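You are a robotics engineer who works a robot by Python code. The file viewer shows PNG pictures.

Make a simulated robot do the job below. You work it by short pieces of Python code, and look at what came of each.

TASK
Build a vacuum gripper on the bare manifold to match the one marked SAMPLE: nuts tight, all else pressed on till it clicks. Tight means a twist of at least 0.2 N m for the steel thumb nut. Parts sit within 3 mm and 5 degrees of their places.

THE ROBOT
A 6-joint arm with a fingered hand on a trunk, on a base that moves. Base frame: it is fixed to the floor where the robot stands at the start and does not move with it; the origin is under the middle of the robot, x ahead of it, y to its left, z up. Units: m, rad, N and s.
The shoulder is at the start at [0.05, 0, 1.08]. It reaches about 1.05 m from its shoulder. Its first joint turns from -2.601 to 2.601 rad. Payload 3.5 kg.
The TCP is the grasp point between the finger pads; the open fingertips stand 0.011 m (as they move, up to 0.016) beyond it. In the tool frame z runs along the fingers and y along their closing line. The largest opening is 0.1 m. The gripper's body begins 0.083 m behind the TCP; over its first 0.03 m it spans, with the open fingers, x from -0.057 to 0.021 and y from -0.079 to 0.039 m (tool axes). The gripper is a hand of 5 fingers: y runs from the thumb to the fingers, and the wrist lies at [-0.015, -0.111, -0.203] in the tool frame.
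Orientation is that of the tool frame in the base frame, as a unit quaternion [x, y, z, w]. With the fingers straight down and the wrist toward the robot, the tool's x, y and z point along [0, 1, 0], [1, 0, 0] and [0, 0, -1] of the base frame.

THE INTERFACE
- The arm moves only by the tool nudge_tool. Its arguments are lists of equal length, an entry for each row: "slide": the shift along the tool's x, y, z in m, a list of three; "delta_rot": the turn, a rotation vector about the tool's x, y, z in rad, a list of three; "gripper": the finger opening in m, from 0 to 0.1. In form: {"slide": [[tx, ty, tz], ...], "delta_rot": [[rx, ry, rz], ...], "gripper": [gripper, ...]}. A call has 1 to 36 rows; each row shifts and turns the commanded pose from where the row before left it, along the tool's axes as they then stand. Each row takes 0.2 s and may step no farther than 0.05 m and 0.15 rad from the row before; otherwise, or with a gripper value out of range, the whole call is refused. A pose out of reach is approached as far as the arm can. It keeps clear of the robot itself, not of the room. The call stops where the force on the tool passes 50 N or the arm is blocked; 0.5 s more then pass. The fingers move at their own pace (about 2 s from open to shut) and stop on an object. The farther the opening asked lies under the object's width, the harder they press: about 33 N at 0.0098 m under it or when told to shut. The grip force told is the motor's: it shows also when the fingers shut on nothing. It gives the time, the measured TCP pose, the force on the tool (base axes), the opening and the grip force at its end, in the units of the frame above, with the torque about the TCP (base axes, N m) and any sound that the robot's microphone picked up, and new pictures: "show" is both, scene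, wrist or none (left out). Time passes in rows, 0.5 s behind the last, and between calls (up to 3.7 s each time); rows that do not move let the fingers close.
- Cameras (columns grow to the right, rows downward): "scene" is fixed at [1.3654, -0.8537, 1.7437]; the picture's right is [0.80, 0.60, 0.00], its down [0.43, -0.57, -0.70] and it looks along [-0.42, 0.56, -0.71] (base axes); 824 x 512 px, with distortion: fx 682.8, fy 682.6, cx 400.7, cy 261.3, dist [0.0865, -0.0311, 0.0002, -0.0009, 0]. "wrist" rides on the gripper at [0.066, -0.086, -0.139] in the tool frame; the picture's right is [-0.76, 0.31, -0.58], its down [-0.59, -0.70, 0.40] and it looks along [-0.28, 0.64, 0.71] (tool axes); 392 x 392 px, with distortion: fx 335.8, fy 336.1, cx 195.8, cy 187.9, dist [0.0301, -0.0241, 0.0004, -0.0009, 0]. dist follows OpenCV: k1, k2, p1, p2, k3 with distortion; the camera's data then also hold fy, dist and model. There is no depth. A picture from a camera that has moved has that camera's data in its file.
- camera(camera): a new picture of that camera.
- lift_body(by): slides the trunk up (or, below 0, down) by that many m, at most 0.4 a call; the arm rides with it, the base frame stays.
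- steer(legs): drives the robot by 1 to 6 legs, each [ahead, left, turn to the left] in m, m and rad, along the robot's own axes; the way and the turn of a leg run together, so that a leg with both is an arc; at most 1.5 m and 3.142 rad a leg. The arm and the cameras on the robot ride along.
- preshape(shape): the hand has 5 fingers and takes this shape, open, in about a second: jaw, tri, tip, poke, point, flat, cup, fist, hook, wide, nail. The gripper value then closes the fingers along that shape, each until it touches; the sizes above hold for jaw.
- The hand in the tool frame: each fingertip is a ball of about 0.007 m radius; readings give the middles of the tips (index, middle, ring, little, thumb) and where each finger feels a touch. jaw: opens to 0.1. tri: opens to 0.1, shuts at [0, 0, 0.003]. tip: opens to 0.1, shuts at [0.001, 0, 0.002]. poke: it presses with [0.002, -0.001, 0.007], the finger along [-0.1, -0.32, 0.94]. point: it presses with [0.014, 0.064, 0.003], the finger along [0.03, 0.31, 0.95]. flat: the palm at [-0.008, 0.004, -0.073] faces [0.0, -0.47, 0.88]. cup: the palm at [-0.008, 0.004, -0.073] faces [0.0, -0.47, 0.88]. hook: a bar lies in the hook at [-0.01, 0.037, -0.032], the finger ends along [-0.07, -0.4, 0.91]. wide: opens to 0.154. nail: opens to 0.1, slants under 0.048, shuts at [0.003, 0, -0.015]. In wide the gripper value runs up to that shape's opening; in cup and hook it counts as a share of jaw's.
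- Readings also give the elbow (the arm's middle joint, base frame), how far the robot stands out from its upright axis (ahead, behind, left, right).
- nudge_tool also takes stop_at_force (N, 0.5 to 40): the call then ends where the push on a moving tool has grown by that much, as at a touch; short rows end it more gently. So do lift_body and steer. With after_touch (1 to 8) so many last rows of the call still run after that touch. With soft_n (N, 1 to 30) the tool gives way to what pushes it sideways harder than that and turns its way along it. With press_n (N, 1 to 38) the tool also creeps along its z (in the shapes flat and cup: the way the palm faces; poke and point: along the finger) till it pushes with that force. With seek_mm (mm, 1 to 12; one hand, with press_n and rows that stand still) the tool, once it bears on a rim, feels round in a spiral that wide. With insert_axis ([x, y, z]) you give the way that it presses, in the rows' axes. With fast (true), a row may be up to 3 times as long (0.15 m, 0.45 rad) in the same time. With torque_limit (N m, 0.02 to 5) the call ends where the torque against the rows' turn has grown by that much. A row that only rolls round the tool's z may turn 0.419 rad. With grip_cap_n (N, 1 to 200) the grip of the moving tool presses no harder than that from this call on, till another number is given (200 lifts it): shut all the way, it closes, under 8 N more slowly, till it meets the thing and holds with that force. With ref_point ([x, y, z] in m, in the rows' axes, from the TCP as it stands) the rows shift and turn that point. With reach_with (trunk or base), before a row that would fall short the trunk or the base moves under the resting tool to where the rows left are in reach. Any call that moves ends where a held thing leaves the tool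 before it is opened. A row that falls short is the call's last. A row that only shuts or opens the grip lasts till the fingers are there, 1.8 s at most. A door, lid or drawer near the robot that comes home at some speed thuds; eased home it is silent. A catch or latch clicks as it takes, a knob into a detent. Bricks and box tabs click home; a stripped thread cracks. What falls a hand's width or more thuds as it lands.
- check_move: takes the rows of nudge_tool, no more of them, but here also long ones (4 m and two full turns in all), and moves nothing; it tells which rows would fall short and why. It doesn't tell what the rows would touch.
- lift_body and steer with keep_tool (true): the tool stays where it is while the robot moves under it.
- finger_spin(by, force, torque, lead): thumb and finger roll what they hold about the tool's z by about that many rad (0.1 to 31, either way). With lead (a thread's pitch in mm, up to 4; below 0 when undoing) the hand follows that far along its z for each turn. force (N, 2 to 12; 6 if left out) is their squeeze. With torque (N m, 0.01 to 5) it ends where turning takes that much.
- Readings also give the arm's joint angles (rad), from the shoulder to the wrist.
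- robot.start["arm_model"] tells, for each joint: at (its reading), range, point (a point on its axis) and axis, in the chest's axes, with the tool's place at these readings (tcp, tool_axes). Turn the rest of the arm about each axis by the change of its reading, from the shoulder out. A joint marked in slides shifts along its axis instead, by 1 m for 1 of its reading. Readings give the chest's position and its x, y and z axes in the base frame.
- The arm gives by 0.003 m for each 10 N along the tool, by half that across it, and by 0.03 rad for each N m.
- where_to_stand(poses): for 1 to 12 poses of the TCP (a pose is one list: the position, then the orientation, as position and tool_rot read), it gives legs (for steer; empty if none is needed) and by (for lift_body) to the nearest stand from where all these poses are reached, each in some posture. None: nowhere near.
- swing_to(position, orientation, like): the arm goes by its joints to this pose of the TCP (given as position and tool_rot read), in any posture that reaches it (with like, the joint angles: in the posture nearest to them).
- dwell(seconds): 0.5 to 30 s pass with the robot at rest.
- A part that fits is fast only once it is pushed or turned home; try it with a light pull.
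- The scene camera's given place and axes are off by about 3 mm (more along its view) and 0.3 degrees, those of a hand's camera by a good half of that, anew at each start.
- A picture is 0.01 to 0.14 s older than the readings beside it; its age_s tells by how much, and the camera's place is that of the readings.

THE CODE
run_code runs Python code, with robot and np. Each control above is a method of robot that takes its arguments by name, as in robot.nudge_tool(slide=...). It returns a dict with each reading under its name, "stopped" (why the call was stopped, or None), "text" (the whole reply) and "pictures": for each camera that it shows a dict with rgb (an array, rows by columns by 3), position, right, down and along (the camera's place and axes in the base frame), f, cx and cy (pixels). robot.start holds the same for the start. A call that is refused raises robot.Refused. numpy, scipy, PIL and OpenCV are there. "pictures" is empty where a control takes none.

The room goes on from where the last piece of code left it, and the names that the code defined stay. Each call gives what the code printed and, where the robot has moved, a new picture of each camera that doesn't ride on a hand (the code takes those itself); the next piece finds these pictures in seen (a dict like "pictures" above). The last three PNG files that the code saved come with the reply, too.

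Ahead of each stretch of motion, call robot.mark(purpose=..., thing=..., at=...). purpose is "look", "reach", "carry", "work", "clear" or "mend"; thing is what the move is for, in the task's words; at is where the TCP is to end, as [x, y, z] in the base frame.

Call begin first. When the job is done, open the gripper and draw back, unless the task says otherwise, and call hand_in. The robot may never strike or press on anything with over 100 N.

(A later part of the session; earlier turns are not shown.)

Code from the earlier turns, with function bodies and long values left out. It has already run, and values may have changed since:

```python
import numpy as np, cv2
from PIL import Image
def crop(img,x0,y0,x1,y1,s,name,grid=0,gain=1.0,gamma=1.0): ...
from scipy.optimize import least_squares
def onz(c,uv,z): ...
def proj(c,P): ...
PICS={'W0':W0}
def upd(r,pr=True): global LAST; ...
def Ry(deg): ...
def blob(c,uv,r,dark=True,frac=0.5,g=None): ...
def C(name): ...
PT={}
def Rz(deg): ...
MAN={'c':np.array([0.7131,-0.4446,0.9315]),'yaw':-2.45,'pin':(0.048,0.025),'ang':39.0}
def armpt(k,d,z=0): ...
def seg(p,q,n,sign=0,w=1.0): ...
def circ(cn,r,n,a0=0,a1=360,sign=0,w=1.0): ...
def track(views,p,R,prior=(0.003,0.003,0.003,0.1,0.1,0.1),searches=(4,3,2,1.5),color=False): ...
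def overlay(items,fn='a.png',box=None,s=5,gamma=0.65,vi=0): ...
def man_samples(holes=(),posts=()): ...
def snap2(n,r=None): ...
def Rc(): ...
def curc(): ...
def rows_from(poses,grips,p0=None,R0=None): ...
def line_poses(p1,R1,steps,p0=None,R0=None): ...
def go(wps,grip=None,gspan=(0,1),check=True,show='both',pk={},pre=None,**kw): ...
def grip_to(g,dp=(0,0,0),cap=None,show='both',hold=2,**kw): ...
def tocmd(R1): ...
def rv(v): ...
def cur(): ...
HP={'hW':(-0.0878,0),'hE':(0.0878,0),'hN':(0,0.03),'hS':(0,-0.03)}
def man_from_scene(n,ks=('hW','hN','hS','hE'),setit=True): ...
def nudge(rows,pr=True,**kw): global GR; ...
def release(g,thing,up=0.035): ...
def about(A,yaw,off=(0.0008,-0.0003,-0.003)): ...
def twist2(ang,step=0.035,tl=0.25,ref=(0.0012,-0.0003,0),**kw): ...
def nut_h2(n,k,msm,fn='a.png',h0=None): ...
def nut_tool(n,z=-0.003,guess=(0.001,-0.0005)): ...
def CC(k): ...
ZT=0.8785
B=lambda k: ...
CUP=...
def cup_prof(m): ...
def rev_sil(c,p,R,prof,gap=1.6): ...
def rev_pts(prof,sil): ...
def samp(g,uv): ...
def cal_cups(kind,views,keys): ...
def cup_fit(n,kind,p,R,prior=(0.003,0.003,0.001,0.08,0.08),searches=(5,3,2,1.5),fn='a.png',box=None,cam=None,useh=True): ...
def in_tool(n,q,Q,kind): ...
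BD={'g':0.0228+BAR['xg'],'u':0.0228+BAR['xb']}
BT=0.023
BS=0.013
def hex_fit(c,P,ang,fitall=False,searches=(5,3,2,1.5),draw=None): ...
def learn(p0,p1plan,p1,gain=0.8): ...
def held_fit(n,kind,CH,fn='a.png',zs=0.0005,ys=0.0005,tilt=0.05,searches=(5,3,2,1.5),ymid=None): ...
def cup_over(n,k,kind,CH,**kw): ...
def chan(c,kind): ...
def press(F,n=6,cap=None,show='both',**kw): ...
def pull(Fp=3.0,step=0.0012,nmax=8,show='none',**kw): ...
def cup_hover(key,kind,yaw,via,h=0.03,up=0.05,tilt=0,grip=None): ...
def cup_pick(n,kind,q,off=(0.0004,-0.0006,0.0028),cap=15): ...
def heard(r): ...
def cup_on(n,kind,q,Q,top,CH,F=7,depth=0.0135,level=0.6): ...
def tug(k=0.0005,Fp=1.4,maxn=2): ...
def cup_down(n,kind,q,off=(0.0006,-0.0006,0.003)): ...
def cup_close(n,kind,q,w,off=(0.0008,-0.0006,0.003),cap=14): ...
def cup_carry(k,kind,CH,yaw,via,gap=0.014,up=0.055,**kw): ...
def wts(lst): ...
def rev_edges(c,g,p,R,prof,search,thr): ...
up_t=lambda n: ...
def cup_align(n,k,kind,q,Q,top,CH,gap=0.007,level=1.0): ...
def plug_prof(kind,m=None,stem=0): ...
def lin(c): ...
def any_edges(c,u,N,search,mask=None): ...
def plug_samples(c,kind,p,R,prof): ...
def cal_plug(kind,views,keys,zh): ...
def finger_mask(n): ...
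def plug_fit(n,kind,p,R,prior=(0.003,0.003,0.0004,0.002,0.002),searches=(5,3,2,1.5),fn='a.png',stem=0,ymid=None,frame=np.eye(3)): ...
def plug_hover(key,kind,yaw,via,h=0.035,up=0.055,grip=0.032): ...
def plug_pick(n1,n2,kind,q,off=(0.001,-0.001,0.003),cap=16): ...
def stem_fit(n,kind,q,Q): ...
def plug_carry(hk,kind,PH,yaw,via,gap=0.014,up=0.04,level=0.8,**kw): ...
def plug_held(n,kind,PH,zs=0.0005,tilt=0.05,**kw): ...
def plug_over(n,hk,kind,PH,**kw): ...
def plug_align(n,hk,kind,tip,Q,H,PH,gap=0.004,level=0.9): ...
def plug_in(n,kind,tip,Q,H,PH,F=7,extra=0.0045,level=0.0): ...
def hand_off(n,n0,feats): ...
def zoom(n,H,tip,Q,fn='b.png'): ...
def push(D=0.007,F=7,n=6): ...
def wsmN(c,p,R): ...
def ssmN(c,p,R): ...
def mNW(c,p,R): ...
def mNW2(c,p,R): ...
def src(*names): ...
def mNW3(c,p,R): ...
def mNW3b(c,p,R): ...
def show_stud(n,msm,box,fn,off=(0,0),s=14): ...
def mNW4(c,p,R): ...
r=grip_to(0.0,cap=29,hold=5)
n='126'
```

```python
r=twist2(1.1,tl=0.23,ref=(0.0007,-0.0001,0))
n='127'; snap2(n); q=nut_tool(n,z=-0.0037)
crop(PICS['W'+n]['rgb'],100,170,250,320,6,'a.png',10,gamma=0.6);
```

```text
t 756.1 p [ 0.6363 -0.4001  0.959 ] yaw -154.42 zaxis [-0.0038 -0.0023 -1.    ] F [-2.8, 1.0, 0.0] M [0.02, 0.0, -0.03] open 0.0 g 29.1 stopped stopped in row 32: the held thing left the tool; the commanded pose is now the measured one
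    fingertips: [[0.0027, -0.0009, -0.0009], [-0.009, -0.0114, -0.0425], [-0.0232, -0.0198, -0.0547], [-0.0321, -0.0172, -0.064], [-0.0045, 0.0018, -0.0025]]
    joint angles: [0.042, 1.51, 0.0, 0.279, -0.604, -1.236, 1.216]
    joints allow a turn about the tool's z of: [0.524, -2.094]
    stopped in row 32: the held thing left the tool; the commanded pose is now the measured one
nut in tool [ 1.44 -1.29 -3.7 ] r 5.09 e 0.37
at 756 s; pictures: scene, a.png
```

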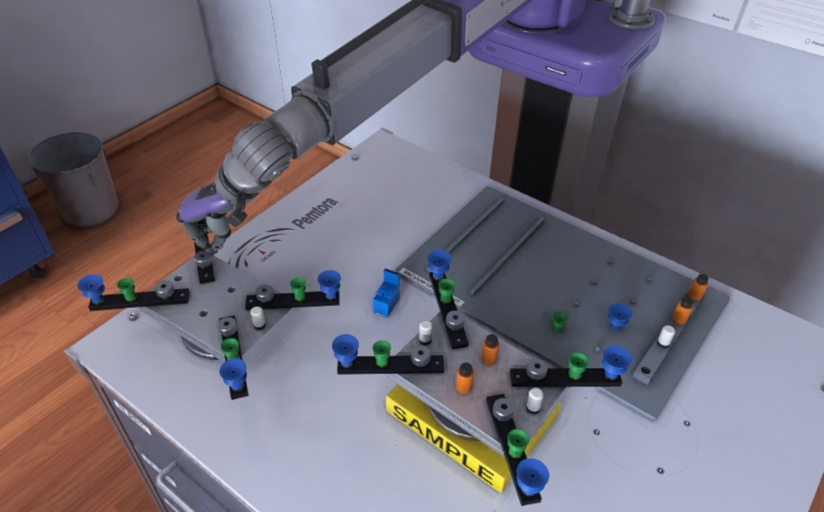

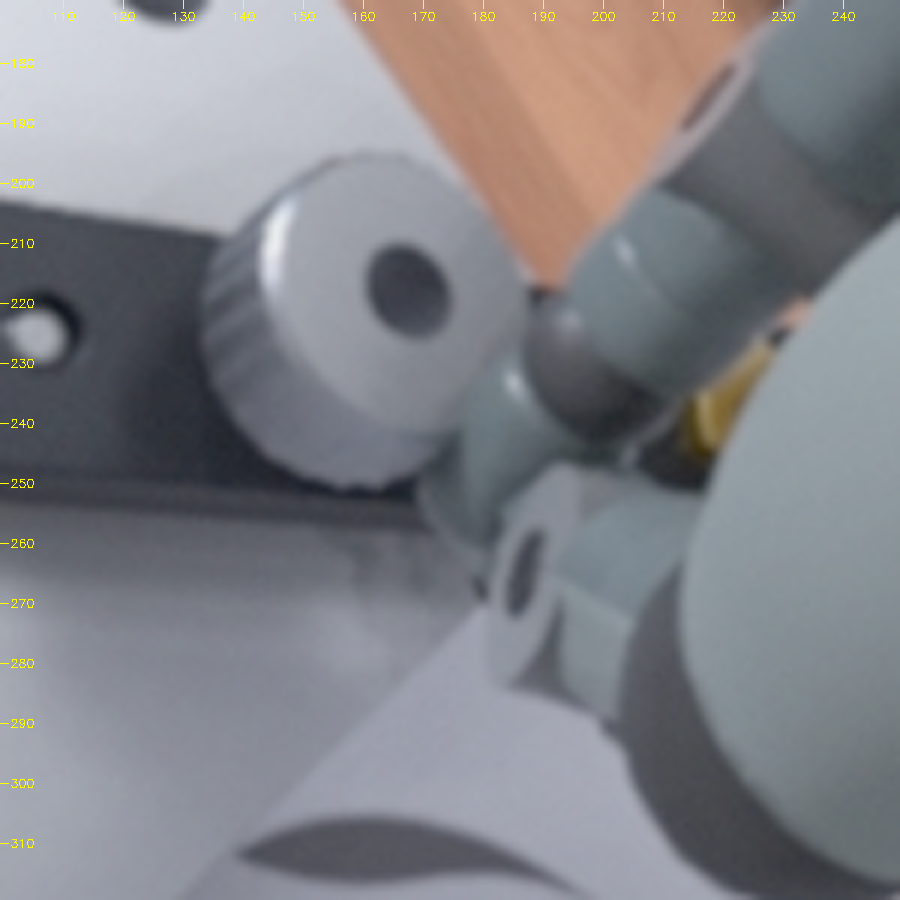

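```python
c=C('S127'); im=crop(c['rgb'],140,220,330,360,5,'a.png',10)
Image.fromarray(PICS['W127']['rgb']).resize((980,980),Image.BICUBIC).save('b.png')
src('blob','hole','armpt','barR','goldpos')
print(HP)
```

```text
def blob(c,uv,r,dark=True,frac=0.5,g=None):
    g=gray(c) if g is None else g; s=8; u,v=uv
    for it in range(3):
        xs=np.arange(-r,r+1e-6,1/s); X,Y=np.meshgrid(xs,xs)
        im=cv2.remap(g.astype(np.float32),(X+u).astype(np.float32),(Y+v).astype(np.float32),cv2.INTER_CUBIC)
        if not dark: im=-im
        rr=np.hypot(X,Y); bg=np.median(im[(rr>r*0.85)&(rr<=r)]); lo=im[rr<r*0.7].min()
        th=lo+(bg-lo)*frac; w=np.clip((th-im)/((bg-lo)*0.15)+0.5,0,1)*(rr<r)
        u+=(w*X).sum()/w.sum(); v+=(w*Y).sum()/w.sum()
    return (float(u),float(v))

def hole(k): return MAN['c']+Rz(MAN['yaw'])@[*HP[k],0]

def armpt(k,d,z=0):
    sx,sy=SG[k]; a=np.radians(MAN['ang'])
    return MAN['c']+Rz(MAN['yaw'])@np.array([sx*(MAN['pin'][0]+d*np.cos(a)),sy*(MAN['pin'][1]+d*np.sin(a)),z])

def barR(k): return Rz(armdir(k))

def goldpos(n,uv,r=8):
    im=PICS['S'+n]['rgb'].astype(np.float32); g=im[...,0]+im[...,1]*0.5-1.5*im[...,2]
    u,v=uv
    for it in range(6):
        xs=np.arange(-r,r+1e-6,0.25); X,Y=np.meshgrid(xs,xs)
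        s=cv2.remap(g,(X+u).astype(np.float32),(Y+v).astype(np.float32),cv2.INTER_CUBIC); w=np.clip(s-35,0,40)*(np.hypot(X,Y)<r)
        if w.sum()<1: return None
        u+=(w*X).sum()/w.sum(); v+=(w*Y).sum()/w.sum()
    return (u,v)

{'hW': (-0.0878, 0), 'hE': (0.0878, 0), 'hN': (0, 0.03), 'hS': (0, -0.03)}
at 756 s; pictures: a.png, b.png
```

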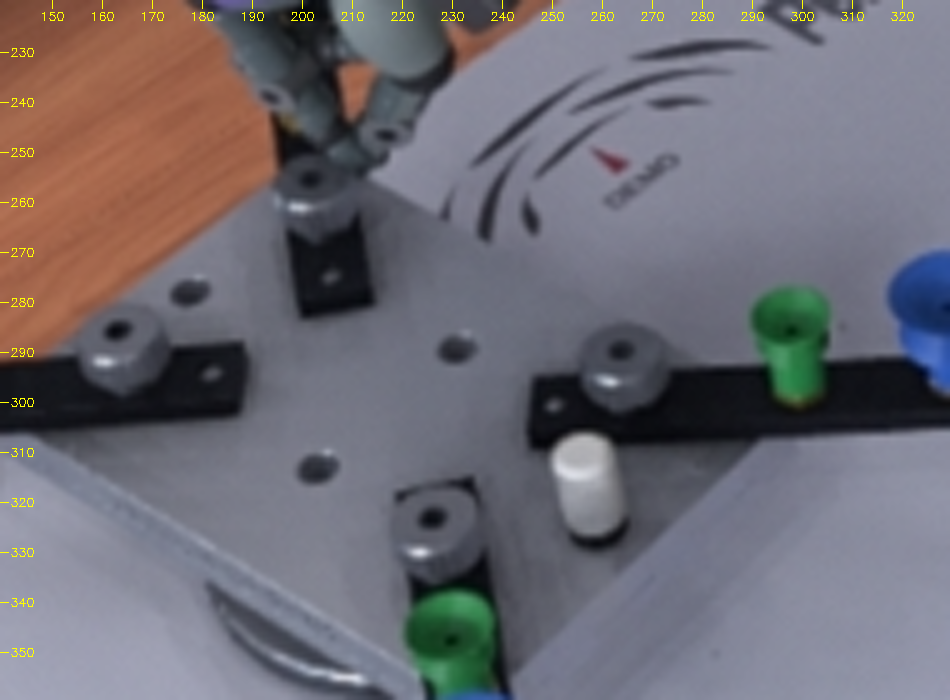

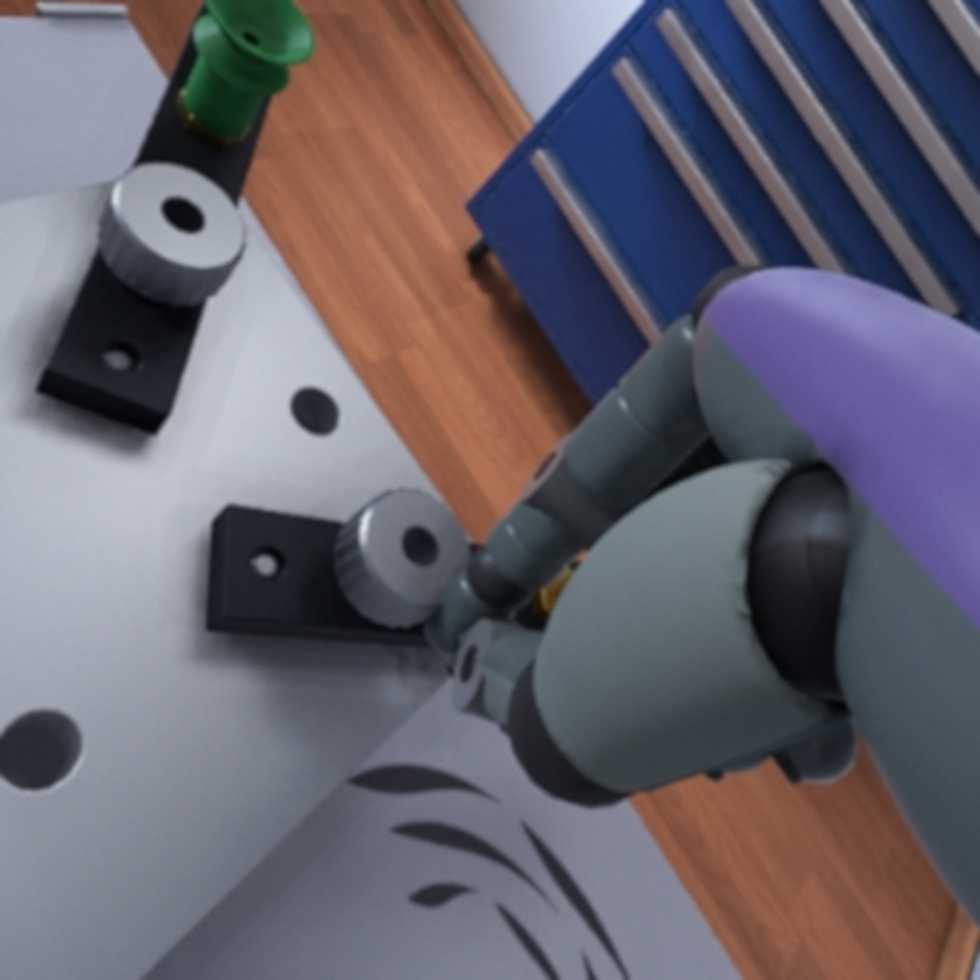

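```python
c=C('S127'); P=[];Q=[]
for k,uv in(('hW',(177.5,278)),('hN',(231,289.3)),('hS',(203,313.2))):
    uv=blob(PICS['S127'],uv,6.5); P.append(onz(c,uv,MAN['c'][2])[:2]); Q.append(HP[k])
P=np.array(P);Q=np.array(Q)
s=least_squares(lambda x:(Q@Rz(x[2])[:2,:2].T+x[:2]-P).ravel()*1000,[*MAN['c'][:2],MAN['yaw']],x_scale=[1e-3,1e-3,1])
print(s.x,np.round(s.fun,2),'moved',np.round((s.x[:2]-MAN['c'][:2])*1000,1),s.x[2]-MAN['yaw'])
c0=(PT['hN']+PT['hS'])/2; print('from start',np.round((s.x[:2]-c0[:2])*1000,1),s.x[2]-np.degrees(np.arctan2(*(PT['hE']-PT['hW'])[1::-1])))
MAN_old=dict(MAN); MAN['c']=np.array([*s.x[:2],MAN['c'][2]]); MAN['yaw']=s.x[2]
def mNW5(c,p,R): return man_samples(['hW'])(c,p,R)+circ((*HP['hN'],0),0.0064,20,90,300,sign=1,w=0.5)+seg((-0.105,-0.04,0),(-0.105,0.02,0),14,w=0.5)+seg((-0.07,0.07,0),(0.0,0.07,0),14,w=0.5)
o=track([(C(PICS['W127']),mNW5)],MAN['c'],Rz(MAN['yaw']),prior=(0.002,0.002,0.0005,0.0005,0.0005,0.01)); overlay([o],'b.png'); print(np.round((o[0]-MAN['c'])*1000,2),np.degrees(np.arctan2(o[1][1,0],o[1][0,0]))-MAN['yaw'])
h,qn=nut_h2('127','NW',mNW5,fn='a.png')
```

```text
[ 0.7063 -0.4572  2.6465] [ 0.04 -0.05  0.05  0.21 -0.1  -0.15] moved [  2.2 -10.8] 6.471756541514066
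from start [ -7.5 -12.3] 5.204388827746744
[0.25 0.12 0.17] -0.051198884370946995
man off [0.2 0.1 0.2] nut top over plate 30.75 mm, off axis 0.20, r 4.12 e 0.07 in tool [19.4  6.9 -3.9]
at 756 s; pictures: b.png, a.png
```

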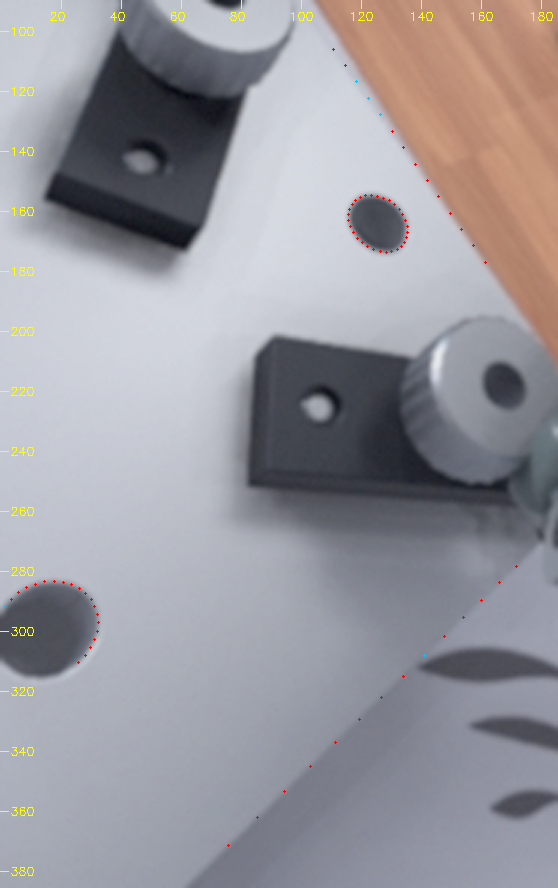

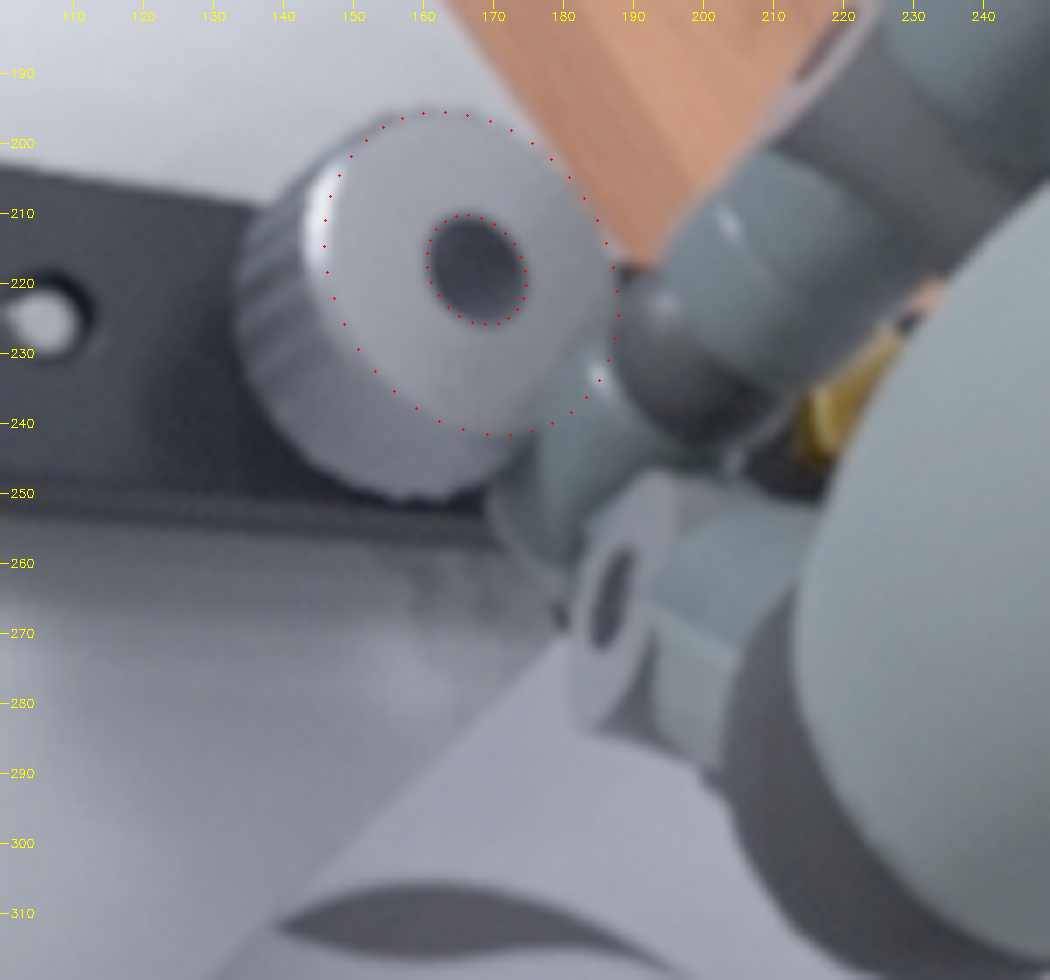

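```python
A=armpt('NW',0.0228,0.0308); p,R=curc()
robot.mark(purpose='mend',thing='steel thumb nut',at=list(map(float,A-[0,0,0.0037])))
p1,R1=about(A+[0,0,0.026],-102,off=(0.0007,0,-0.0037))
away=-R[:,0]*0.002
r=go([(p+away+[0,0,0.02],R),(p1,R1)],pk=dict(vstart=0.006,vend=0.008,blend=0.015),show='none')
r=robot.preshape(shape='tri'); upd(r); GR=0.1
n='128'; snap2(n)
man_from_scene(n,('hN','hS','hW'),setit=False)
h,qn=nut_h2(n,'NW',mNW4,fn='a.png')
```

```text
t 759.2 p [ 0.6395 -0.4232  0.9859] yaw -101.48 zaxis [-0.0006 -0.006  -1.    ] F [-0.6, -0.7, -0.5] M [0.02, -0.02, -0.01] open 0.0 g 28.4 stopped None
    fingertips: [[0.0049, -0.0109, -0.0045], [-0.0103, -0.0106, -0.0416], [-0.0236, -0.0182, -0.0456], [-0.0322, -0.017, -0.052], [-0.005, 0.0041, -0.0021]]
    joint angles: [0.157, 1.543, 0.0, 0.257, -0.042, -0.89, 0.072]
    joints allow a turn about the tool's z of: [1.222, -1.047]
t 760.4 p [ 0.6396 -0.4232  0.9859] yaw -101.71 zaxis [-0.0006 -0.006  -1.    ] F [-0.1, -1.2, -0.5] M [0.0, 0.02, 0.0] open 0.0957 g 0.1 stopped None
    fingertips: [[0.0079, 0.0534, 0.0014], [-0.0097, 0.0487, 0.0035], [-0.024, -0.0163, -0.0414], [-0.0335, -0.0155, -0.0507], [-0.0007, -0.0522, 0.005]]
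    joint angles: [0.157, 1.543, 0.0, 0.257, -0.042, -0.89, 0.072]
manifold [ 0.7063 -0.4573  2.7394] moved [-0.  -0.1] 0.09 res [ 0.   0.2 -0.2 -0.1  0.1 -0.1]
man off [ 1.1 -0.7  0. ] nut top over plate 31.16 mm, off axis 0.18, r 4.09 e 0.08 in tool [ 0.7 -1.7 21.9]
at 760 s; pictures: scene, a.png
```

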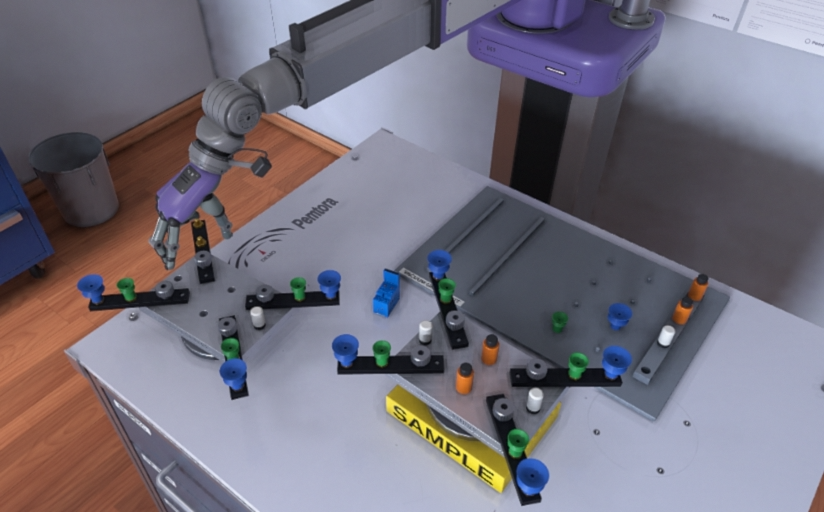

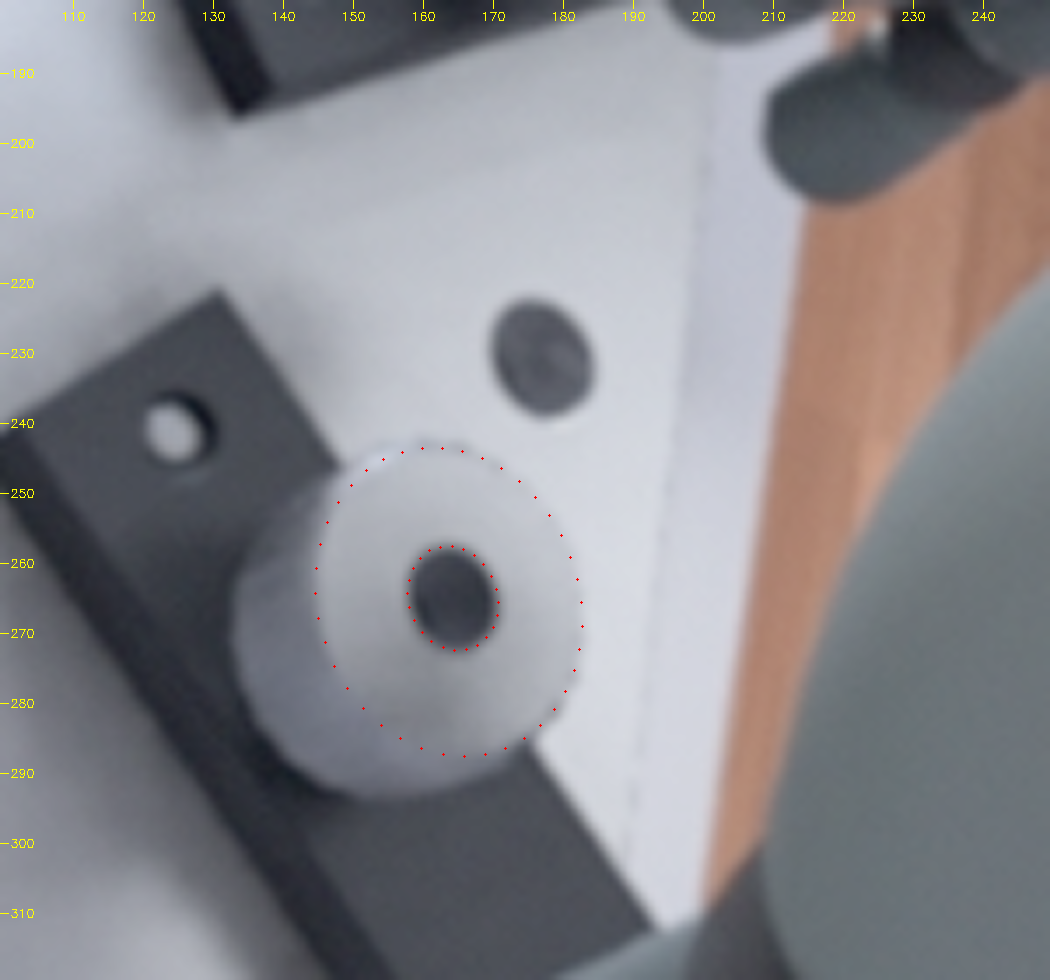

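```python
p,R=cur(); Rc0=Rc()
p1=p+R@(qn-np.array([0.0006,0.0,-0.0037]))
poses=line_poses(p1,Rc0,np.array([1,2,2,2,1.5,1,0.5])); gs=list(np.linspace(0.085,0.04,5))+[0.04]*2
poses+=[poses[-1]]; gs+=[0.04]
r=nudge(rows_from(poses,gs),show='both')
n='129'; snap2(n,r); h,qn=nut_h2(n,'NW',mNW4,fn='a.png')
```

```text
t 762.3 p [ 0.638  -0.4199  0.959 ] yaw -101.71 zaxis [-0.0006 -0.006  -1.    ] F [-0.4, 0.0, -0.2] M [0.01, 0.04, 0.03] open 0.0399 g 0.1 stopped None
    fingertips: [[0.0093, 0.0258, 0.0042], [-0.0091, 0.026, 0.0048], [-0.0238, -0.0168, -0.041], [-0.0334, -0.0161, -0.0497], [-0.0008, -0.0288, 0.0032]]
    joint angles: [0.155, 1.508, 0.0, 0.257, -0.044, -0.855, 0.075]
    joints allow a turn about the tool's z of: [1.222, -1.047]
man off [ 0.1  0.2 -0.1] nut top over plate 31.20 mm, off axis 0.14, r 4.11 e 0.11 in tool [ 0.8  1.  -4.1]
at 762 s; pictures: scene, a.png
```

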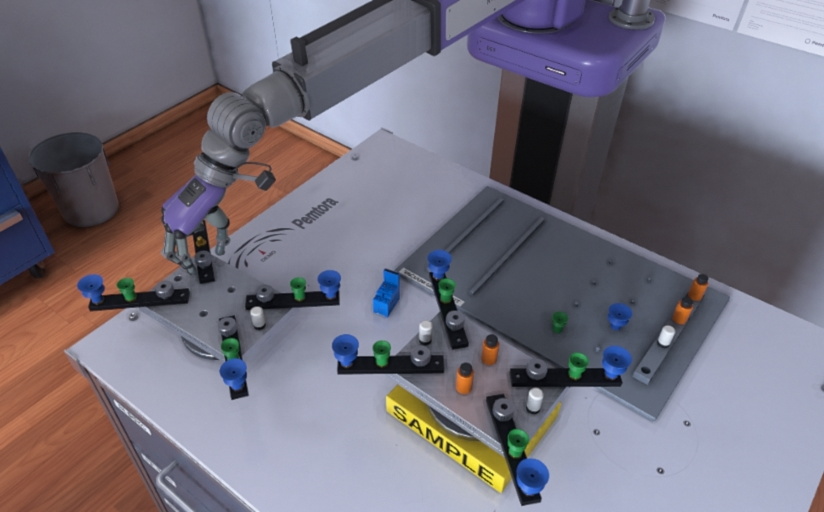

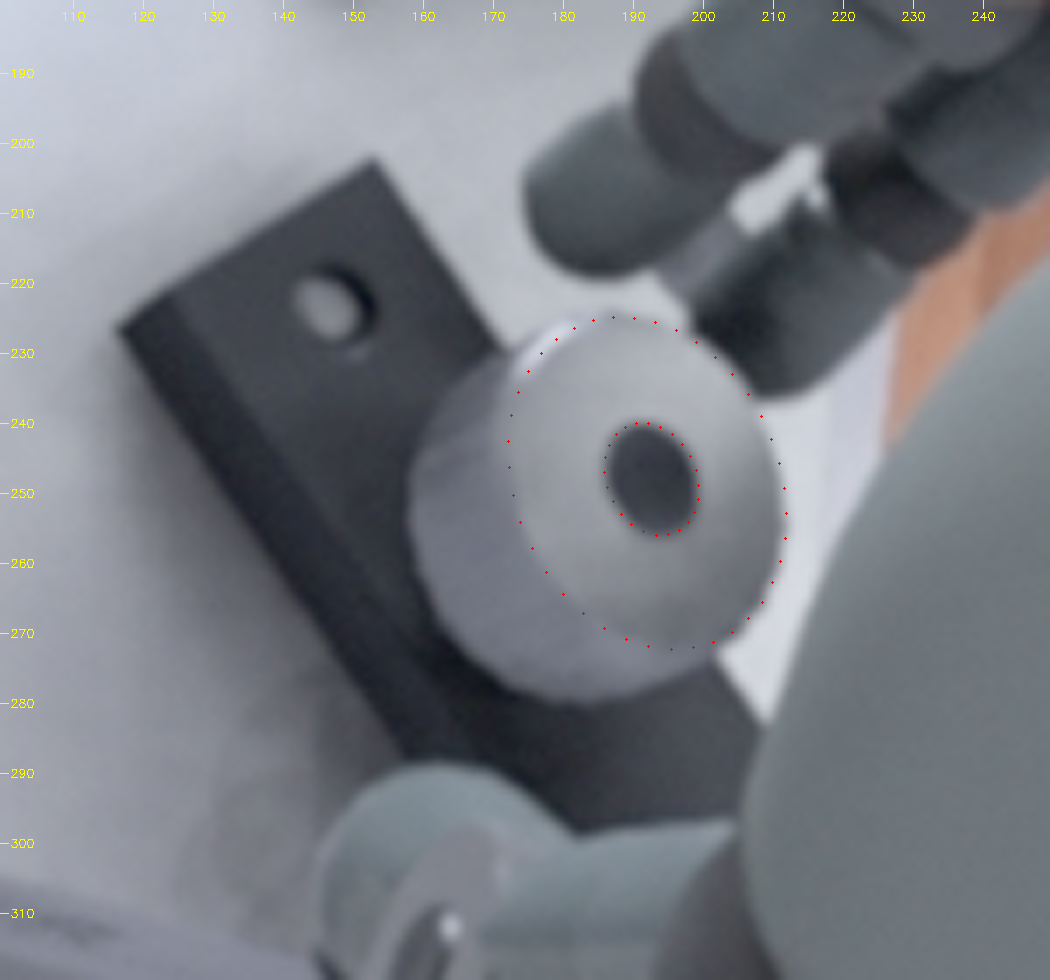

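```python
p,R=cur(); robot.mark(purpose='work',thing='steel thumb nut',at=list(map(float,p)))
r=grip_to(0.0,cap=22,hold=5)
n='130'; snap2(n,r); q=nut_tool(n,z=-0.004)
crop(PICS['W'+n]['rgb'],130,190,250,320,7,'a.png',10,gamma=0.6);
```

```text
t 764.9 p [ 0.6378 -0.4201  0.9586] yaw -101.71 zaxis [-0.0006 -0.006  -1.    ] F [0.5, -1.3, 0.1] M [-0.03, 0.02, 0.0] open 0.0177 g 15.3 stopped None
    mean force: [-0.22, -0.69, -0.01]
    fingertips: [[0.0091, 0.016, 0.0041], [-0.009, 0.0144, 0.0026], [-0.0226, -0.0205, -0.0528], [-0.0322, -0.0183, -0.0618], [-0.0003, -0.0169, 0.0025]]
    touch: [[0.0068, 0.0123, 0.0038], [-0.0065, 0.0114, 0.0033], -, -, [-0.0001, -0.0114, 0.0032]]
    joint angles: [0.157, 1.506, 0.0, 0.257, -0.044, -0.853, 0.075]
    joints allow a turn about the tool's z of: [1.222, -1.047]
nut in tool [ 0.79  0.95 -4.  ] r 4.09 e 0.08
at 765 s; pictures: scene, a.png
```

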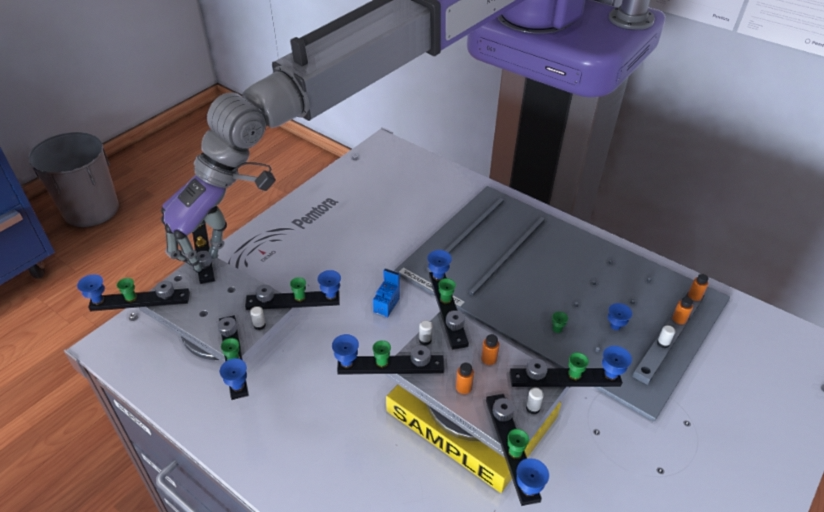

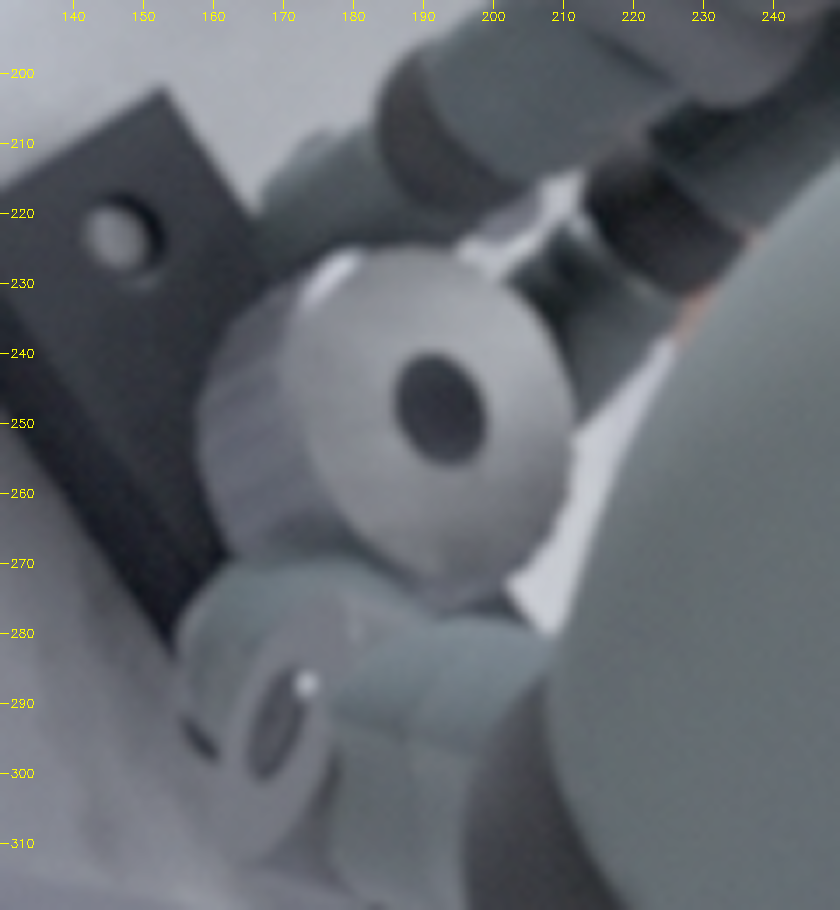

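```python
r=twist2(0.45,tl=0.25,ref=(0.0008,0.0009,0))
n='131'; snap2(n); q=nut_tool(n,z=-0.004)
crop(PICS['W'+n]['rgb'],130,190,250,320,7,'a.png',10,gamma=0.6);
```

```text
t 768.7 p [ 0.6401 -0.4198  0.9585] yaw -122.63 zaxis [-0.0025 -0.0014 -1.    ] F [1.3, -1.2, -0.1] M [0.02, -0.03, 0.26] open 0.0141 g 22.2 stopped stopped in row 12: the torque grew by the amount asked; the commanded pose is now the measured one
    fingertips: [[0.0089, 0.0136, 0.0042], [-0.0081, 0.0154, 0.0045], [-0.0224, -0.0188, -0.0552], [-0.0317, -0.016, -0.0627], [-0.0008, -0.0169, 0.0019]]
    touch: [[0.0065, 0.0108, 0.0046], [-0.0071, 0.0118, 0.0039], -, -, [-0.0008, -0.0125, 0.0019]]
    joint angles: [0.098, 1.508, 0.0, 0.262, -0.353, -0.942, 0.607]
    joints allow a turn about the tool's z of: [0.873, -1.396]
    stopped in row 12: the torque grew by the amount asked; the commanded pose is now the measured one
nut in tool [-1.07  1.   -4.  ] r 4.13 e 0.08
at 769 s; pictures: scene, a.png
```

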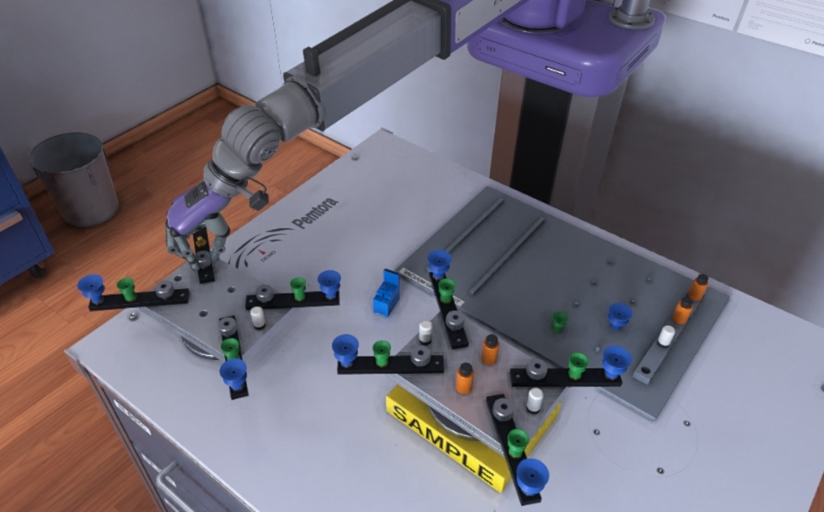

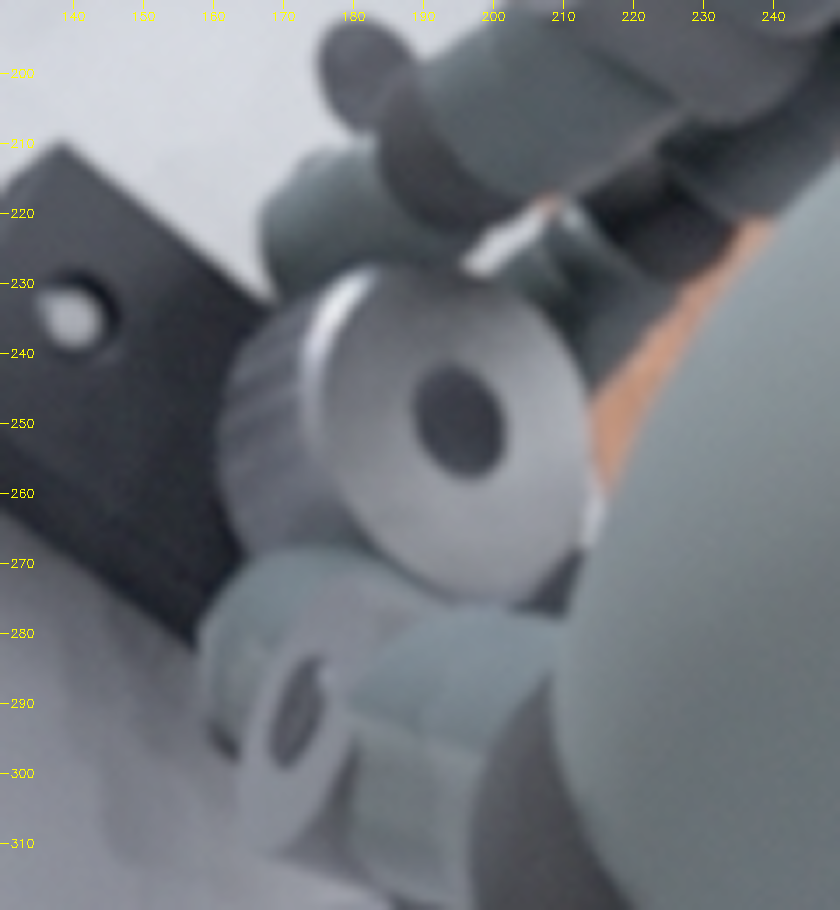

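```python
r=twist2(0.07,tl=0.07,ref=(-0.001,0.001,0))
n='132'; snap2(n); q=nut_tool(n,z=-0.004)
crop(PICS['W'+n]['rgb'],130,190,250,320,7,'a.png',10,gamma=0.6);
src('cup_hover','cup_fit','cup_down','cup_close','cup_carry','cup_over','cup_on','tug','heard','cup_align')
```

```text
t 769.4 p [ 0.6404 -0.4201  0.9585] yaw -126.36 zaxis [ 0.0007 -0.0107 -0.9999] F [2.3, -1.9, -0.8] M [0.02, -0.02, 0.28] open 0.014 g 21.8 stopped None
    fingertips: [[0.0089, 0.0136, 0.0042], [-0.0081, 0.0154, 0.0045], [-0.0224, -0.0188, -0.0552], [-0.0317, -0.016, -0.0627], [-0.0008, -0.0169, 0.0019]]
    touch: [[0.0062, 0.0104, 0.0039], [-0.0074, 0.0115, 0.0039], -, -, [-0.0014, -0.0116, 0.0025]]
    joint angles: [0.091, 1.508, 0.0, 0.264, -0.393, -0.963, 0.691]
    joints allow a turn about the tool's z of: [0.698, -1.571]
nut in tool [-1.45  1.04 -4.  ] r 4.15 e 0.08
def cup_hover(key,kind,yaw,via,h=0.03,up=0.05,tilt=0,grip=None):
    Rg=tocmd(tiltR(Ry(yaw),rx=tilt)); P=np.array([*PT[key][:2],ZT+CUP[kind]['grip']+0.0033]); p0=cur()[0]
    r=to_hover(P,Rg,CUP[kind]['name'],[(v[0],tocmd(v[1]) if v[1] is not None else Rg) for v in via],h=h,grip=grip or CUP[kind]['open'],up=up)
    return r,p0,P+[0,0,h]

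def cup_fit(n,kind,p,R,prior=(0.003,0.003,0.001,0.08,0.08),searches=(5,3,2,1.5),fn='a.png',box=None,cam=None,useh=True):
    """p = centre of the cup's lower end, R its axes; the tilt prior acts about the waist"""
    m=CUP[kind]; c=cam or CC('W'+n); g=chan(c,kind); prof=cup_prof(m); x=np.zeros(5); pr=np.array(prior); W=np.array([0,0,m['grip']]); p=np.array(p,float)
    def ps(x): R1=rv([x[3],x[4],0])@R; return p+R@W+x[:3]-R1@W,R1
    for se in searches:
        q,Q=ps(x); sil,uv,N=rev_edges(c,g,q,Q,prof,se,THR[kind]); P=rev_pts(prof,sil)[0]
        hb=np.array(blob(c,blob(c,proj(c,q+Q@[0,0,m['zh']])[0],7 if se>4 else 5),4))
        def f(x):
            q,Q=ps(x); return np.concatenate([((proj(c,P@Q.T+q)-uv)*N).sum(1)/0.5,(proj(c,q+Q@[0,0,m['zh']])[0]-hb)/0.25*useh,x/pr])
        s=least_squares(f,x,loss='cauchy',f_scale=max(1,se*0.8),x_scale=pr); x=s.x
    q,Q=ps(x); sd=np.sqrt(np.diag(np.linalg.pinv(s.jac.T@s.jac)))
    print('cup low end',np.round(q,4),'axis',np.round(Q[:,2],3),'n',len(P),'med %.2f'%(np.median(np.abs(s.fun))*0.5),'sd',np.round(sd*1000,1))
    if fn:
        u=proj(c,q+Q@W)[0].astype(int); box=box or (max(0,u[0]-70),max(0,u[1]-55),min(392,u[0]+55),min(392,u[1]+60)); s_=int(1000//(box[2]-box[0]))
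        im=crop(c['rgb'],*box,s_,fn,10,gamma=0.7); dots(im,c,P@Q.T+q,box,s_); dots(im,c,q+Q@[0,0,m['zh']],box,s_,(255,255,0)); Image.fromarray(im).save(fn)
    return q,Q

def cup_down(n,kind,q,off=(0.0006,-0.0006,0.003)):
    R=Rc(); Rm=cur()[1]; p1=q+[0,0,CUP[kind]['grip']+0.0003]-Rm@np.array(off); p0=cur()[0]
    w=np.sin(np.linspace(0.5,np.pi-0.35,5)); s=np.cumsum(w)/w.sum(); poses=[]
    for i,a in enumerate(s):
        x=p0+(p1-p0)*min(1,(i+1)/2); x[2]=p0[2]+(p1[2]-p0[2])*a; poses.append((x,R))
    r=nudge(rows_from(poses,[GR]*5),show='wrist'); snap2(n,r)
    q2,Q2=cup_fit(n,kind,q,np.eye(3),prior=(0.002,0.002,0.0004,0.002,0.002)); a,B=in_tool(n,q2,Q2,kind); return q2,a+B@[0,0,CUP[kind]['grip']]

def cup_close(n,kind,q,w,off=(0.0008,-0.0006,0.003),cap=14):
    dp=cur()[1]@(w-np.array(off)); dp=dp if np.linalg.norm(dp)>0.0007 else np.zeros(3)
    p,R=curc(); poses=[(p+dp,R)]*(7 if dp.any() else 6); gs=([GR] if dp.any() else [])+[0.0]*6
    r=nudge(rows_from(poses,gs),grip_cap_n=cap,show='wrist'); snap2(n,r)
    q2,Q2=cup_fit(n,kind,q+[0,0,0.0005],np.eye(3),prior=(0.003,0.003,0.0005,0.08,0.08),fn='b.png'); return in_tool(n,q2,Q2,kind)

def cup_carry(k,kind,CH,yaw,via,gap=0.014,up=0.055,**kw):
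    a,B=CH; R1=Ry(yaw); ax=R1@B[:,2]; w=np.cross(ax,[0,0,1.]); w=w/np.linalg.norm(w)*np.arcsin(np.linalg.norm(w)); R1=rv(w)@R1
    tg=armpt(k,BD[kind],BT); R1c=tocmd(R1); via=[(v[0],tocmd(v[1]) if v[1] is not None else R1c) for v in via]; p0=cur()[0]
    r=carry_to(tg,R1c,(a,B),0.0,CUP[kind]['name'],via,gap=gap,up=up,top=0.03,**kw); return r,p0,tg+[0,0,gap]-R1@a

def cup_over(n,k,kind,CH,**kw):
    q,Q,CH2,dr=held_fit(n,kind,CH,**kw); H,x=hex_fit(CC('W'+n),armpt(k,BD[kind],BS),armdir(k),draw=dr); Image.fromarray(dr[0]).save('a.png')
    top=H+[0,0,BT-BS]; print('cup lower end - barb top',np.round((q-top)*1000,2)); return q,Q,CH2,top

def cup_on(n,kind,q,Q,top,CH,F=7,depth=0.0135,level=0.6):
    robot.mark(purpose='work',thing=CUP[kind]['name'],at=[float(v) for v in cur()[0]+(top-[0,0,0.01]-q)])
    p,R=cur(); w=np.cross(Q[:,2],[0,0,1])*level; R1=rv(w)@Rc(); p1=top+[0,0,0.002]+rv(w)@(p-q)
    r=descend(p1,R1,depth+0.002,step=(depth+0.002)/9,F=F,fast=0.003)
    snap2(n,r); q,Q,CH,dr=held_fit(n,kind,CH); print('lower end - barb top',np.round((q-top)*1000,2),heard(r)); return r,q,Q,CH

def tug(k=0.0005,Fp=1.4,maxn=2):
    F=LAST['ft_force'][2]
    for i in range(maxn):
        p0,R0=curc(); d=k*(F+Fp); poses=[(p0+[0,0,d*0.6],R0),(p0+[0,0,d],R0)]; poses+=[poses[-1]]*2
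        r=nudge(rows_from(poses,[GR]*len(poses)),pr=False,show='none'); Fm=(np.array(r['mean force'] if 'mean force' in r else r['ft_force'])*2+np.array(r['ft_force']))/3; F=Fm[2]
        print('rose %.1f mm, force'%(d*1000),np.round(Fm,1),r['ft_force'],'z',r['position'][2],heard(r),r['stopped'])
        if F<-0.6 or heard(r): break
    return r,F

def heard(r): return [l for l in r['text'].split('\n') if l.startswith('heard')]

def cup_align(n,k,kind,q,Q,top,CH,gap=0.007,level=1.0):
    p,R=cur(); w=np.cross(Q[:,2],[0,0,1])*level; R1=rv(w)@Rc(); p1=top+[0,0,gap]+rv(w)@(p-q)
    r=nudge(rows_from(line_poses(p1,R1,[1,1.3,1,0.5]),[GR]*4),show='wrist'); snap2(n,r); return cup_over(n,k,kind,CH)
at 769 s; pictures: scene, a.png
```

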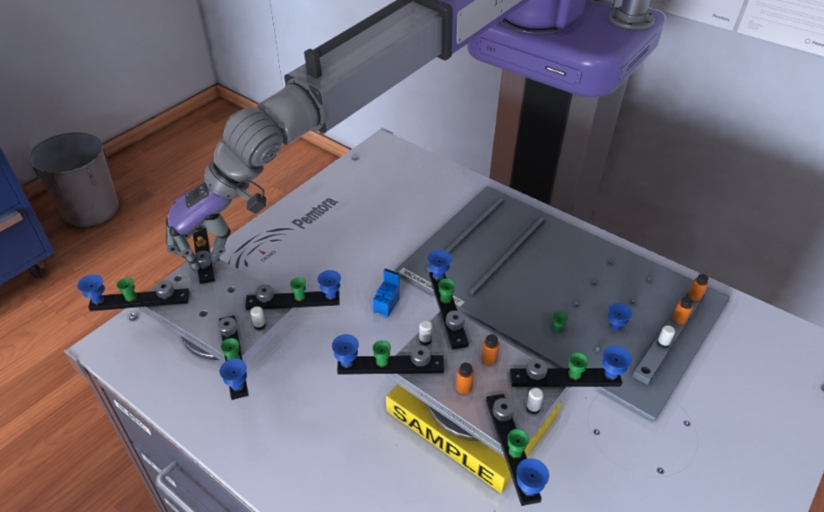

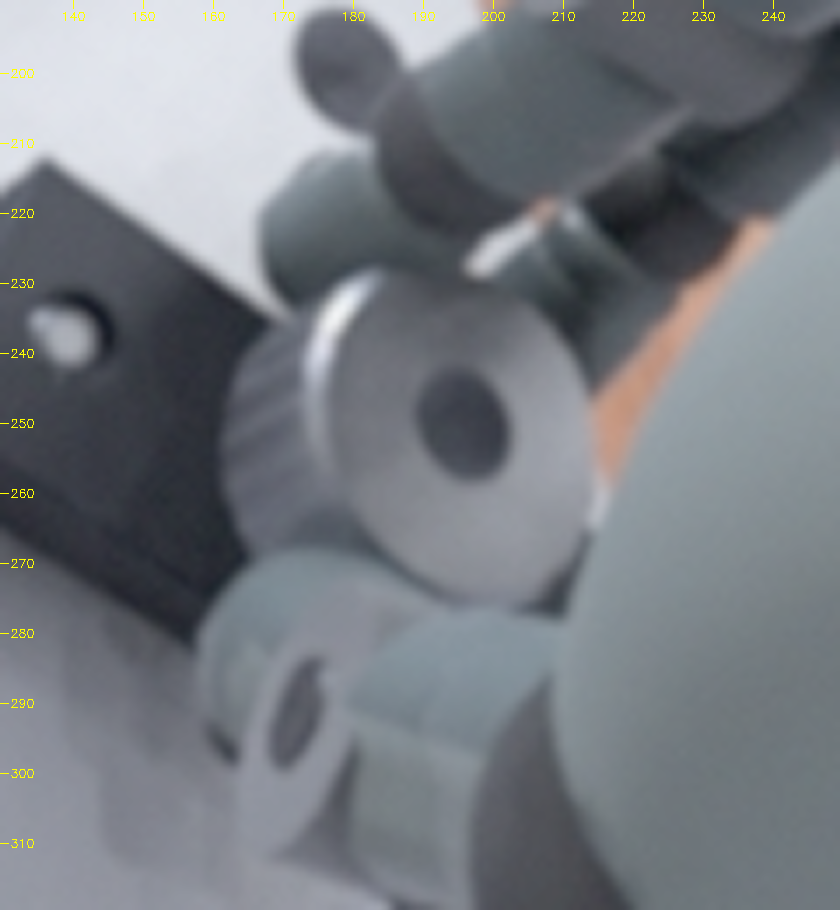

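```python
r=release(0.042,'steel thumb nut',up=0.08)
p,R=curc()
r=go([(p+[0,0,0.05],R),(np.array([0.72,-0.33,1.055]),tocmd(Ry(-115)))],grip=0.055,gspan=(0.4,1),pk=dict(vstart=0.008,vend=0.02))
n='133'; snap2(n,r); man_from_scene(n,('hW','hN','hS'))
robot.mark(purpose='reach',thing=CUP['g']['name'],at=[1.1437,-0.141,0.904])
r=robot.preshape(shape='tip'); upd(r); GR=0.1
c=C('S133'); im=crop(c['rgb'],520,270,720,400,5,'a.png',10)
for key,kind in(('g4','g'),('u3','u')):
    X=np.array([*PT[key][:2],ZT+CUP[kind]['zh']]); uv=blob(PICS['S133'],proj(c,X)[0],3); print(key,PT[key],onz(c,uv,X[2]))
print(CUP,ZT,BD,BS,BT)
```

```text
t 771.1 p [ 0.6399 -0.4196  0.9586] yaw -126.84 zaxis [ 0.0025 -0.0114 -0.9999] F [1.2, -0.5, -0.6] M [0.02, -0.03, -0.01] open 0.0429 g 0.0 stopped None
    mean force: [0.77, -0.81, -0.09]
    fingertips: [[0.0086, 0.0279, 0.0043], [-0.0088, 0.0288, 0.0044], [-0.0228, -0.0166, -0.0422], [-0.0329, -0.0169, -0.0518], [0.0005, -0.03, 0.0025]]
    joint angles: [0.089, 1.508, 0.0, 0.264, -0.398, -0.967, 0.702]
    joints allow a turn about the tool's z of: [0.698, -1.571]
t 773.2 p [ 0.72   -0.331   1.0573] yaw -115.29 zaxis [-0.0035  0.0028 -1.    ] F [-0.8, 0.5, -0.4] M [0.01, 0.0, -0.02] open 0.0548 g 0.0 stopped None
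    fingertips: [[0.0091, 0.0338, 0.0037], [-0.0086, 0.035, 0.0038], [-0.023, -0.0165, -0.0409], [-0.0331, -0.0154, -0.0489], [-0.0007, -0.0349, 0.0029]]
    joint angles: [0.009, 1.649, 0.0, 0.166, -0.3, -1.073, 0.506]
    joints allow a turn about the tool's z of: [1.571, -1.571]
manifold [ 0.7063 -0.4572  2.7502] moved [-0.   0.1] 0.1 res [ 0.1 -0.   0.   0.1 -0.1 -0.1]
t 774.1 p [ 0.7199 -0.331   1.0573] yaw -115.29 zaxis [-0.0035  0.0028 -1.    ] F [0.5, 0.0, 0.0] M [0.02, 0.0, -0.01] open 0.0983 g 0.1 stopped None
    fingertips: [[0.0008, 0.0558, -0.0012], [-0.0086, -0.0105, -0.0292], [-0.023, -0.0165, -0.0409], [-0.0331, -0.0154, -0.0489], [-0.0004, -0.0578, 0.0023]]
    joint angles: [0.009, 1.649, 0.0, 0.166, -0.298, -1.073, 0.506]
g4 [ 1.144  -0.1415  0.9008] [ 1.1434 -0.141   0.9008]
u3 [ 1.2152 -0.0796  0.9078] [ 1.2151 -0.0798  0.9078]
{'g': {'L': np.float64(0.028853539311471568), 'rim': np.float64(0.012499604711581163), 'zb': np.float64(0.01763229453543791), 'rb': np.float64(0.011063173129344578), 'zh': np.float64(0.022267847149420865), 'rh': 0.0015, 'neck': np.float64(0.007809172402277972), 'grip': 0.0225, 'open': 0.036, 'name': 'green suction cup'}, 'u': {'L': np.float64(0.035993477543213435), 'rim': np.float64(0.018022214101668512), 'zb': np.float64(0.019489677195585687), 'rb': np.float64(0.015837086950173433), 'zh': np.float64(0.02928344132402766), 'rh': 0.0013, 'neck': np.float64(0.007781322899234454), 'grip': 0.028, 'open': 0.05, 'name': 'blue suction cup'}} 0.8785 {'g': np.float64(0.07483905053479092), 'u': 0.123} 0.013 0.023
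at 774 s; pictures: scene, a.png
```

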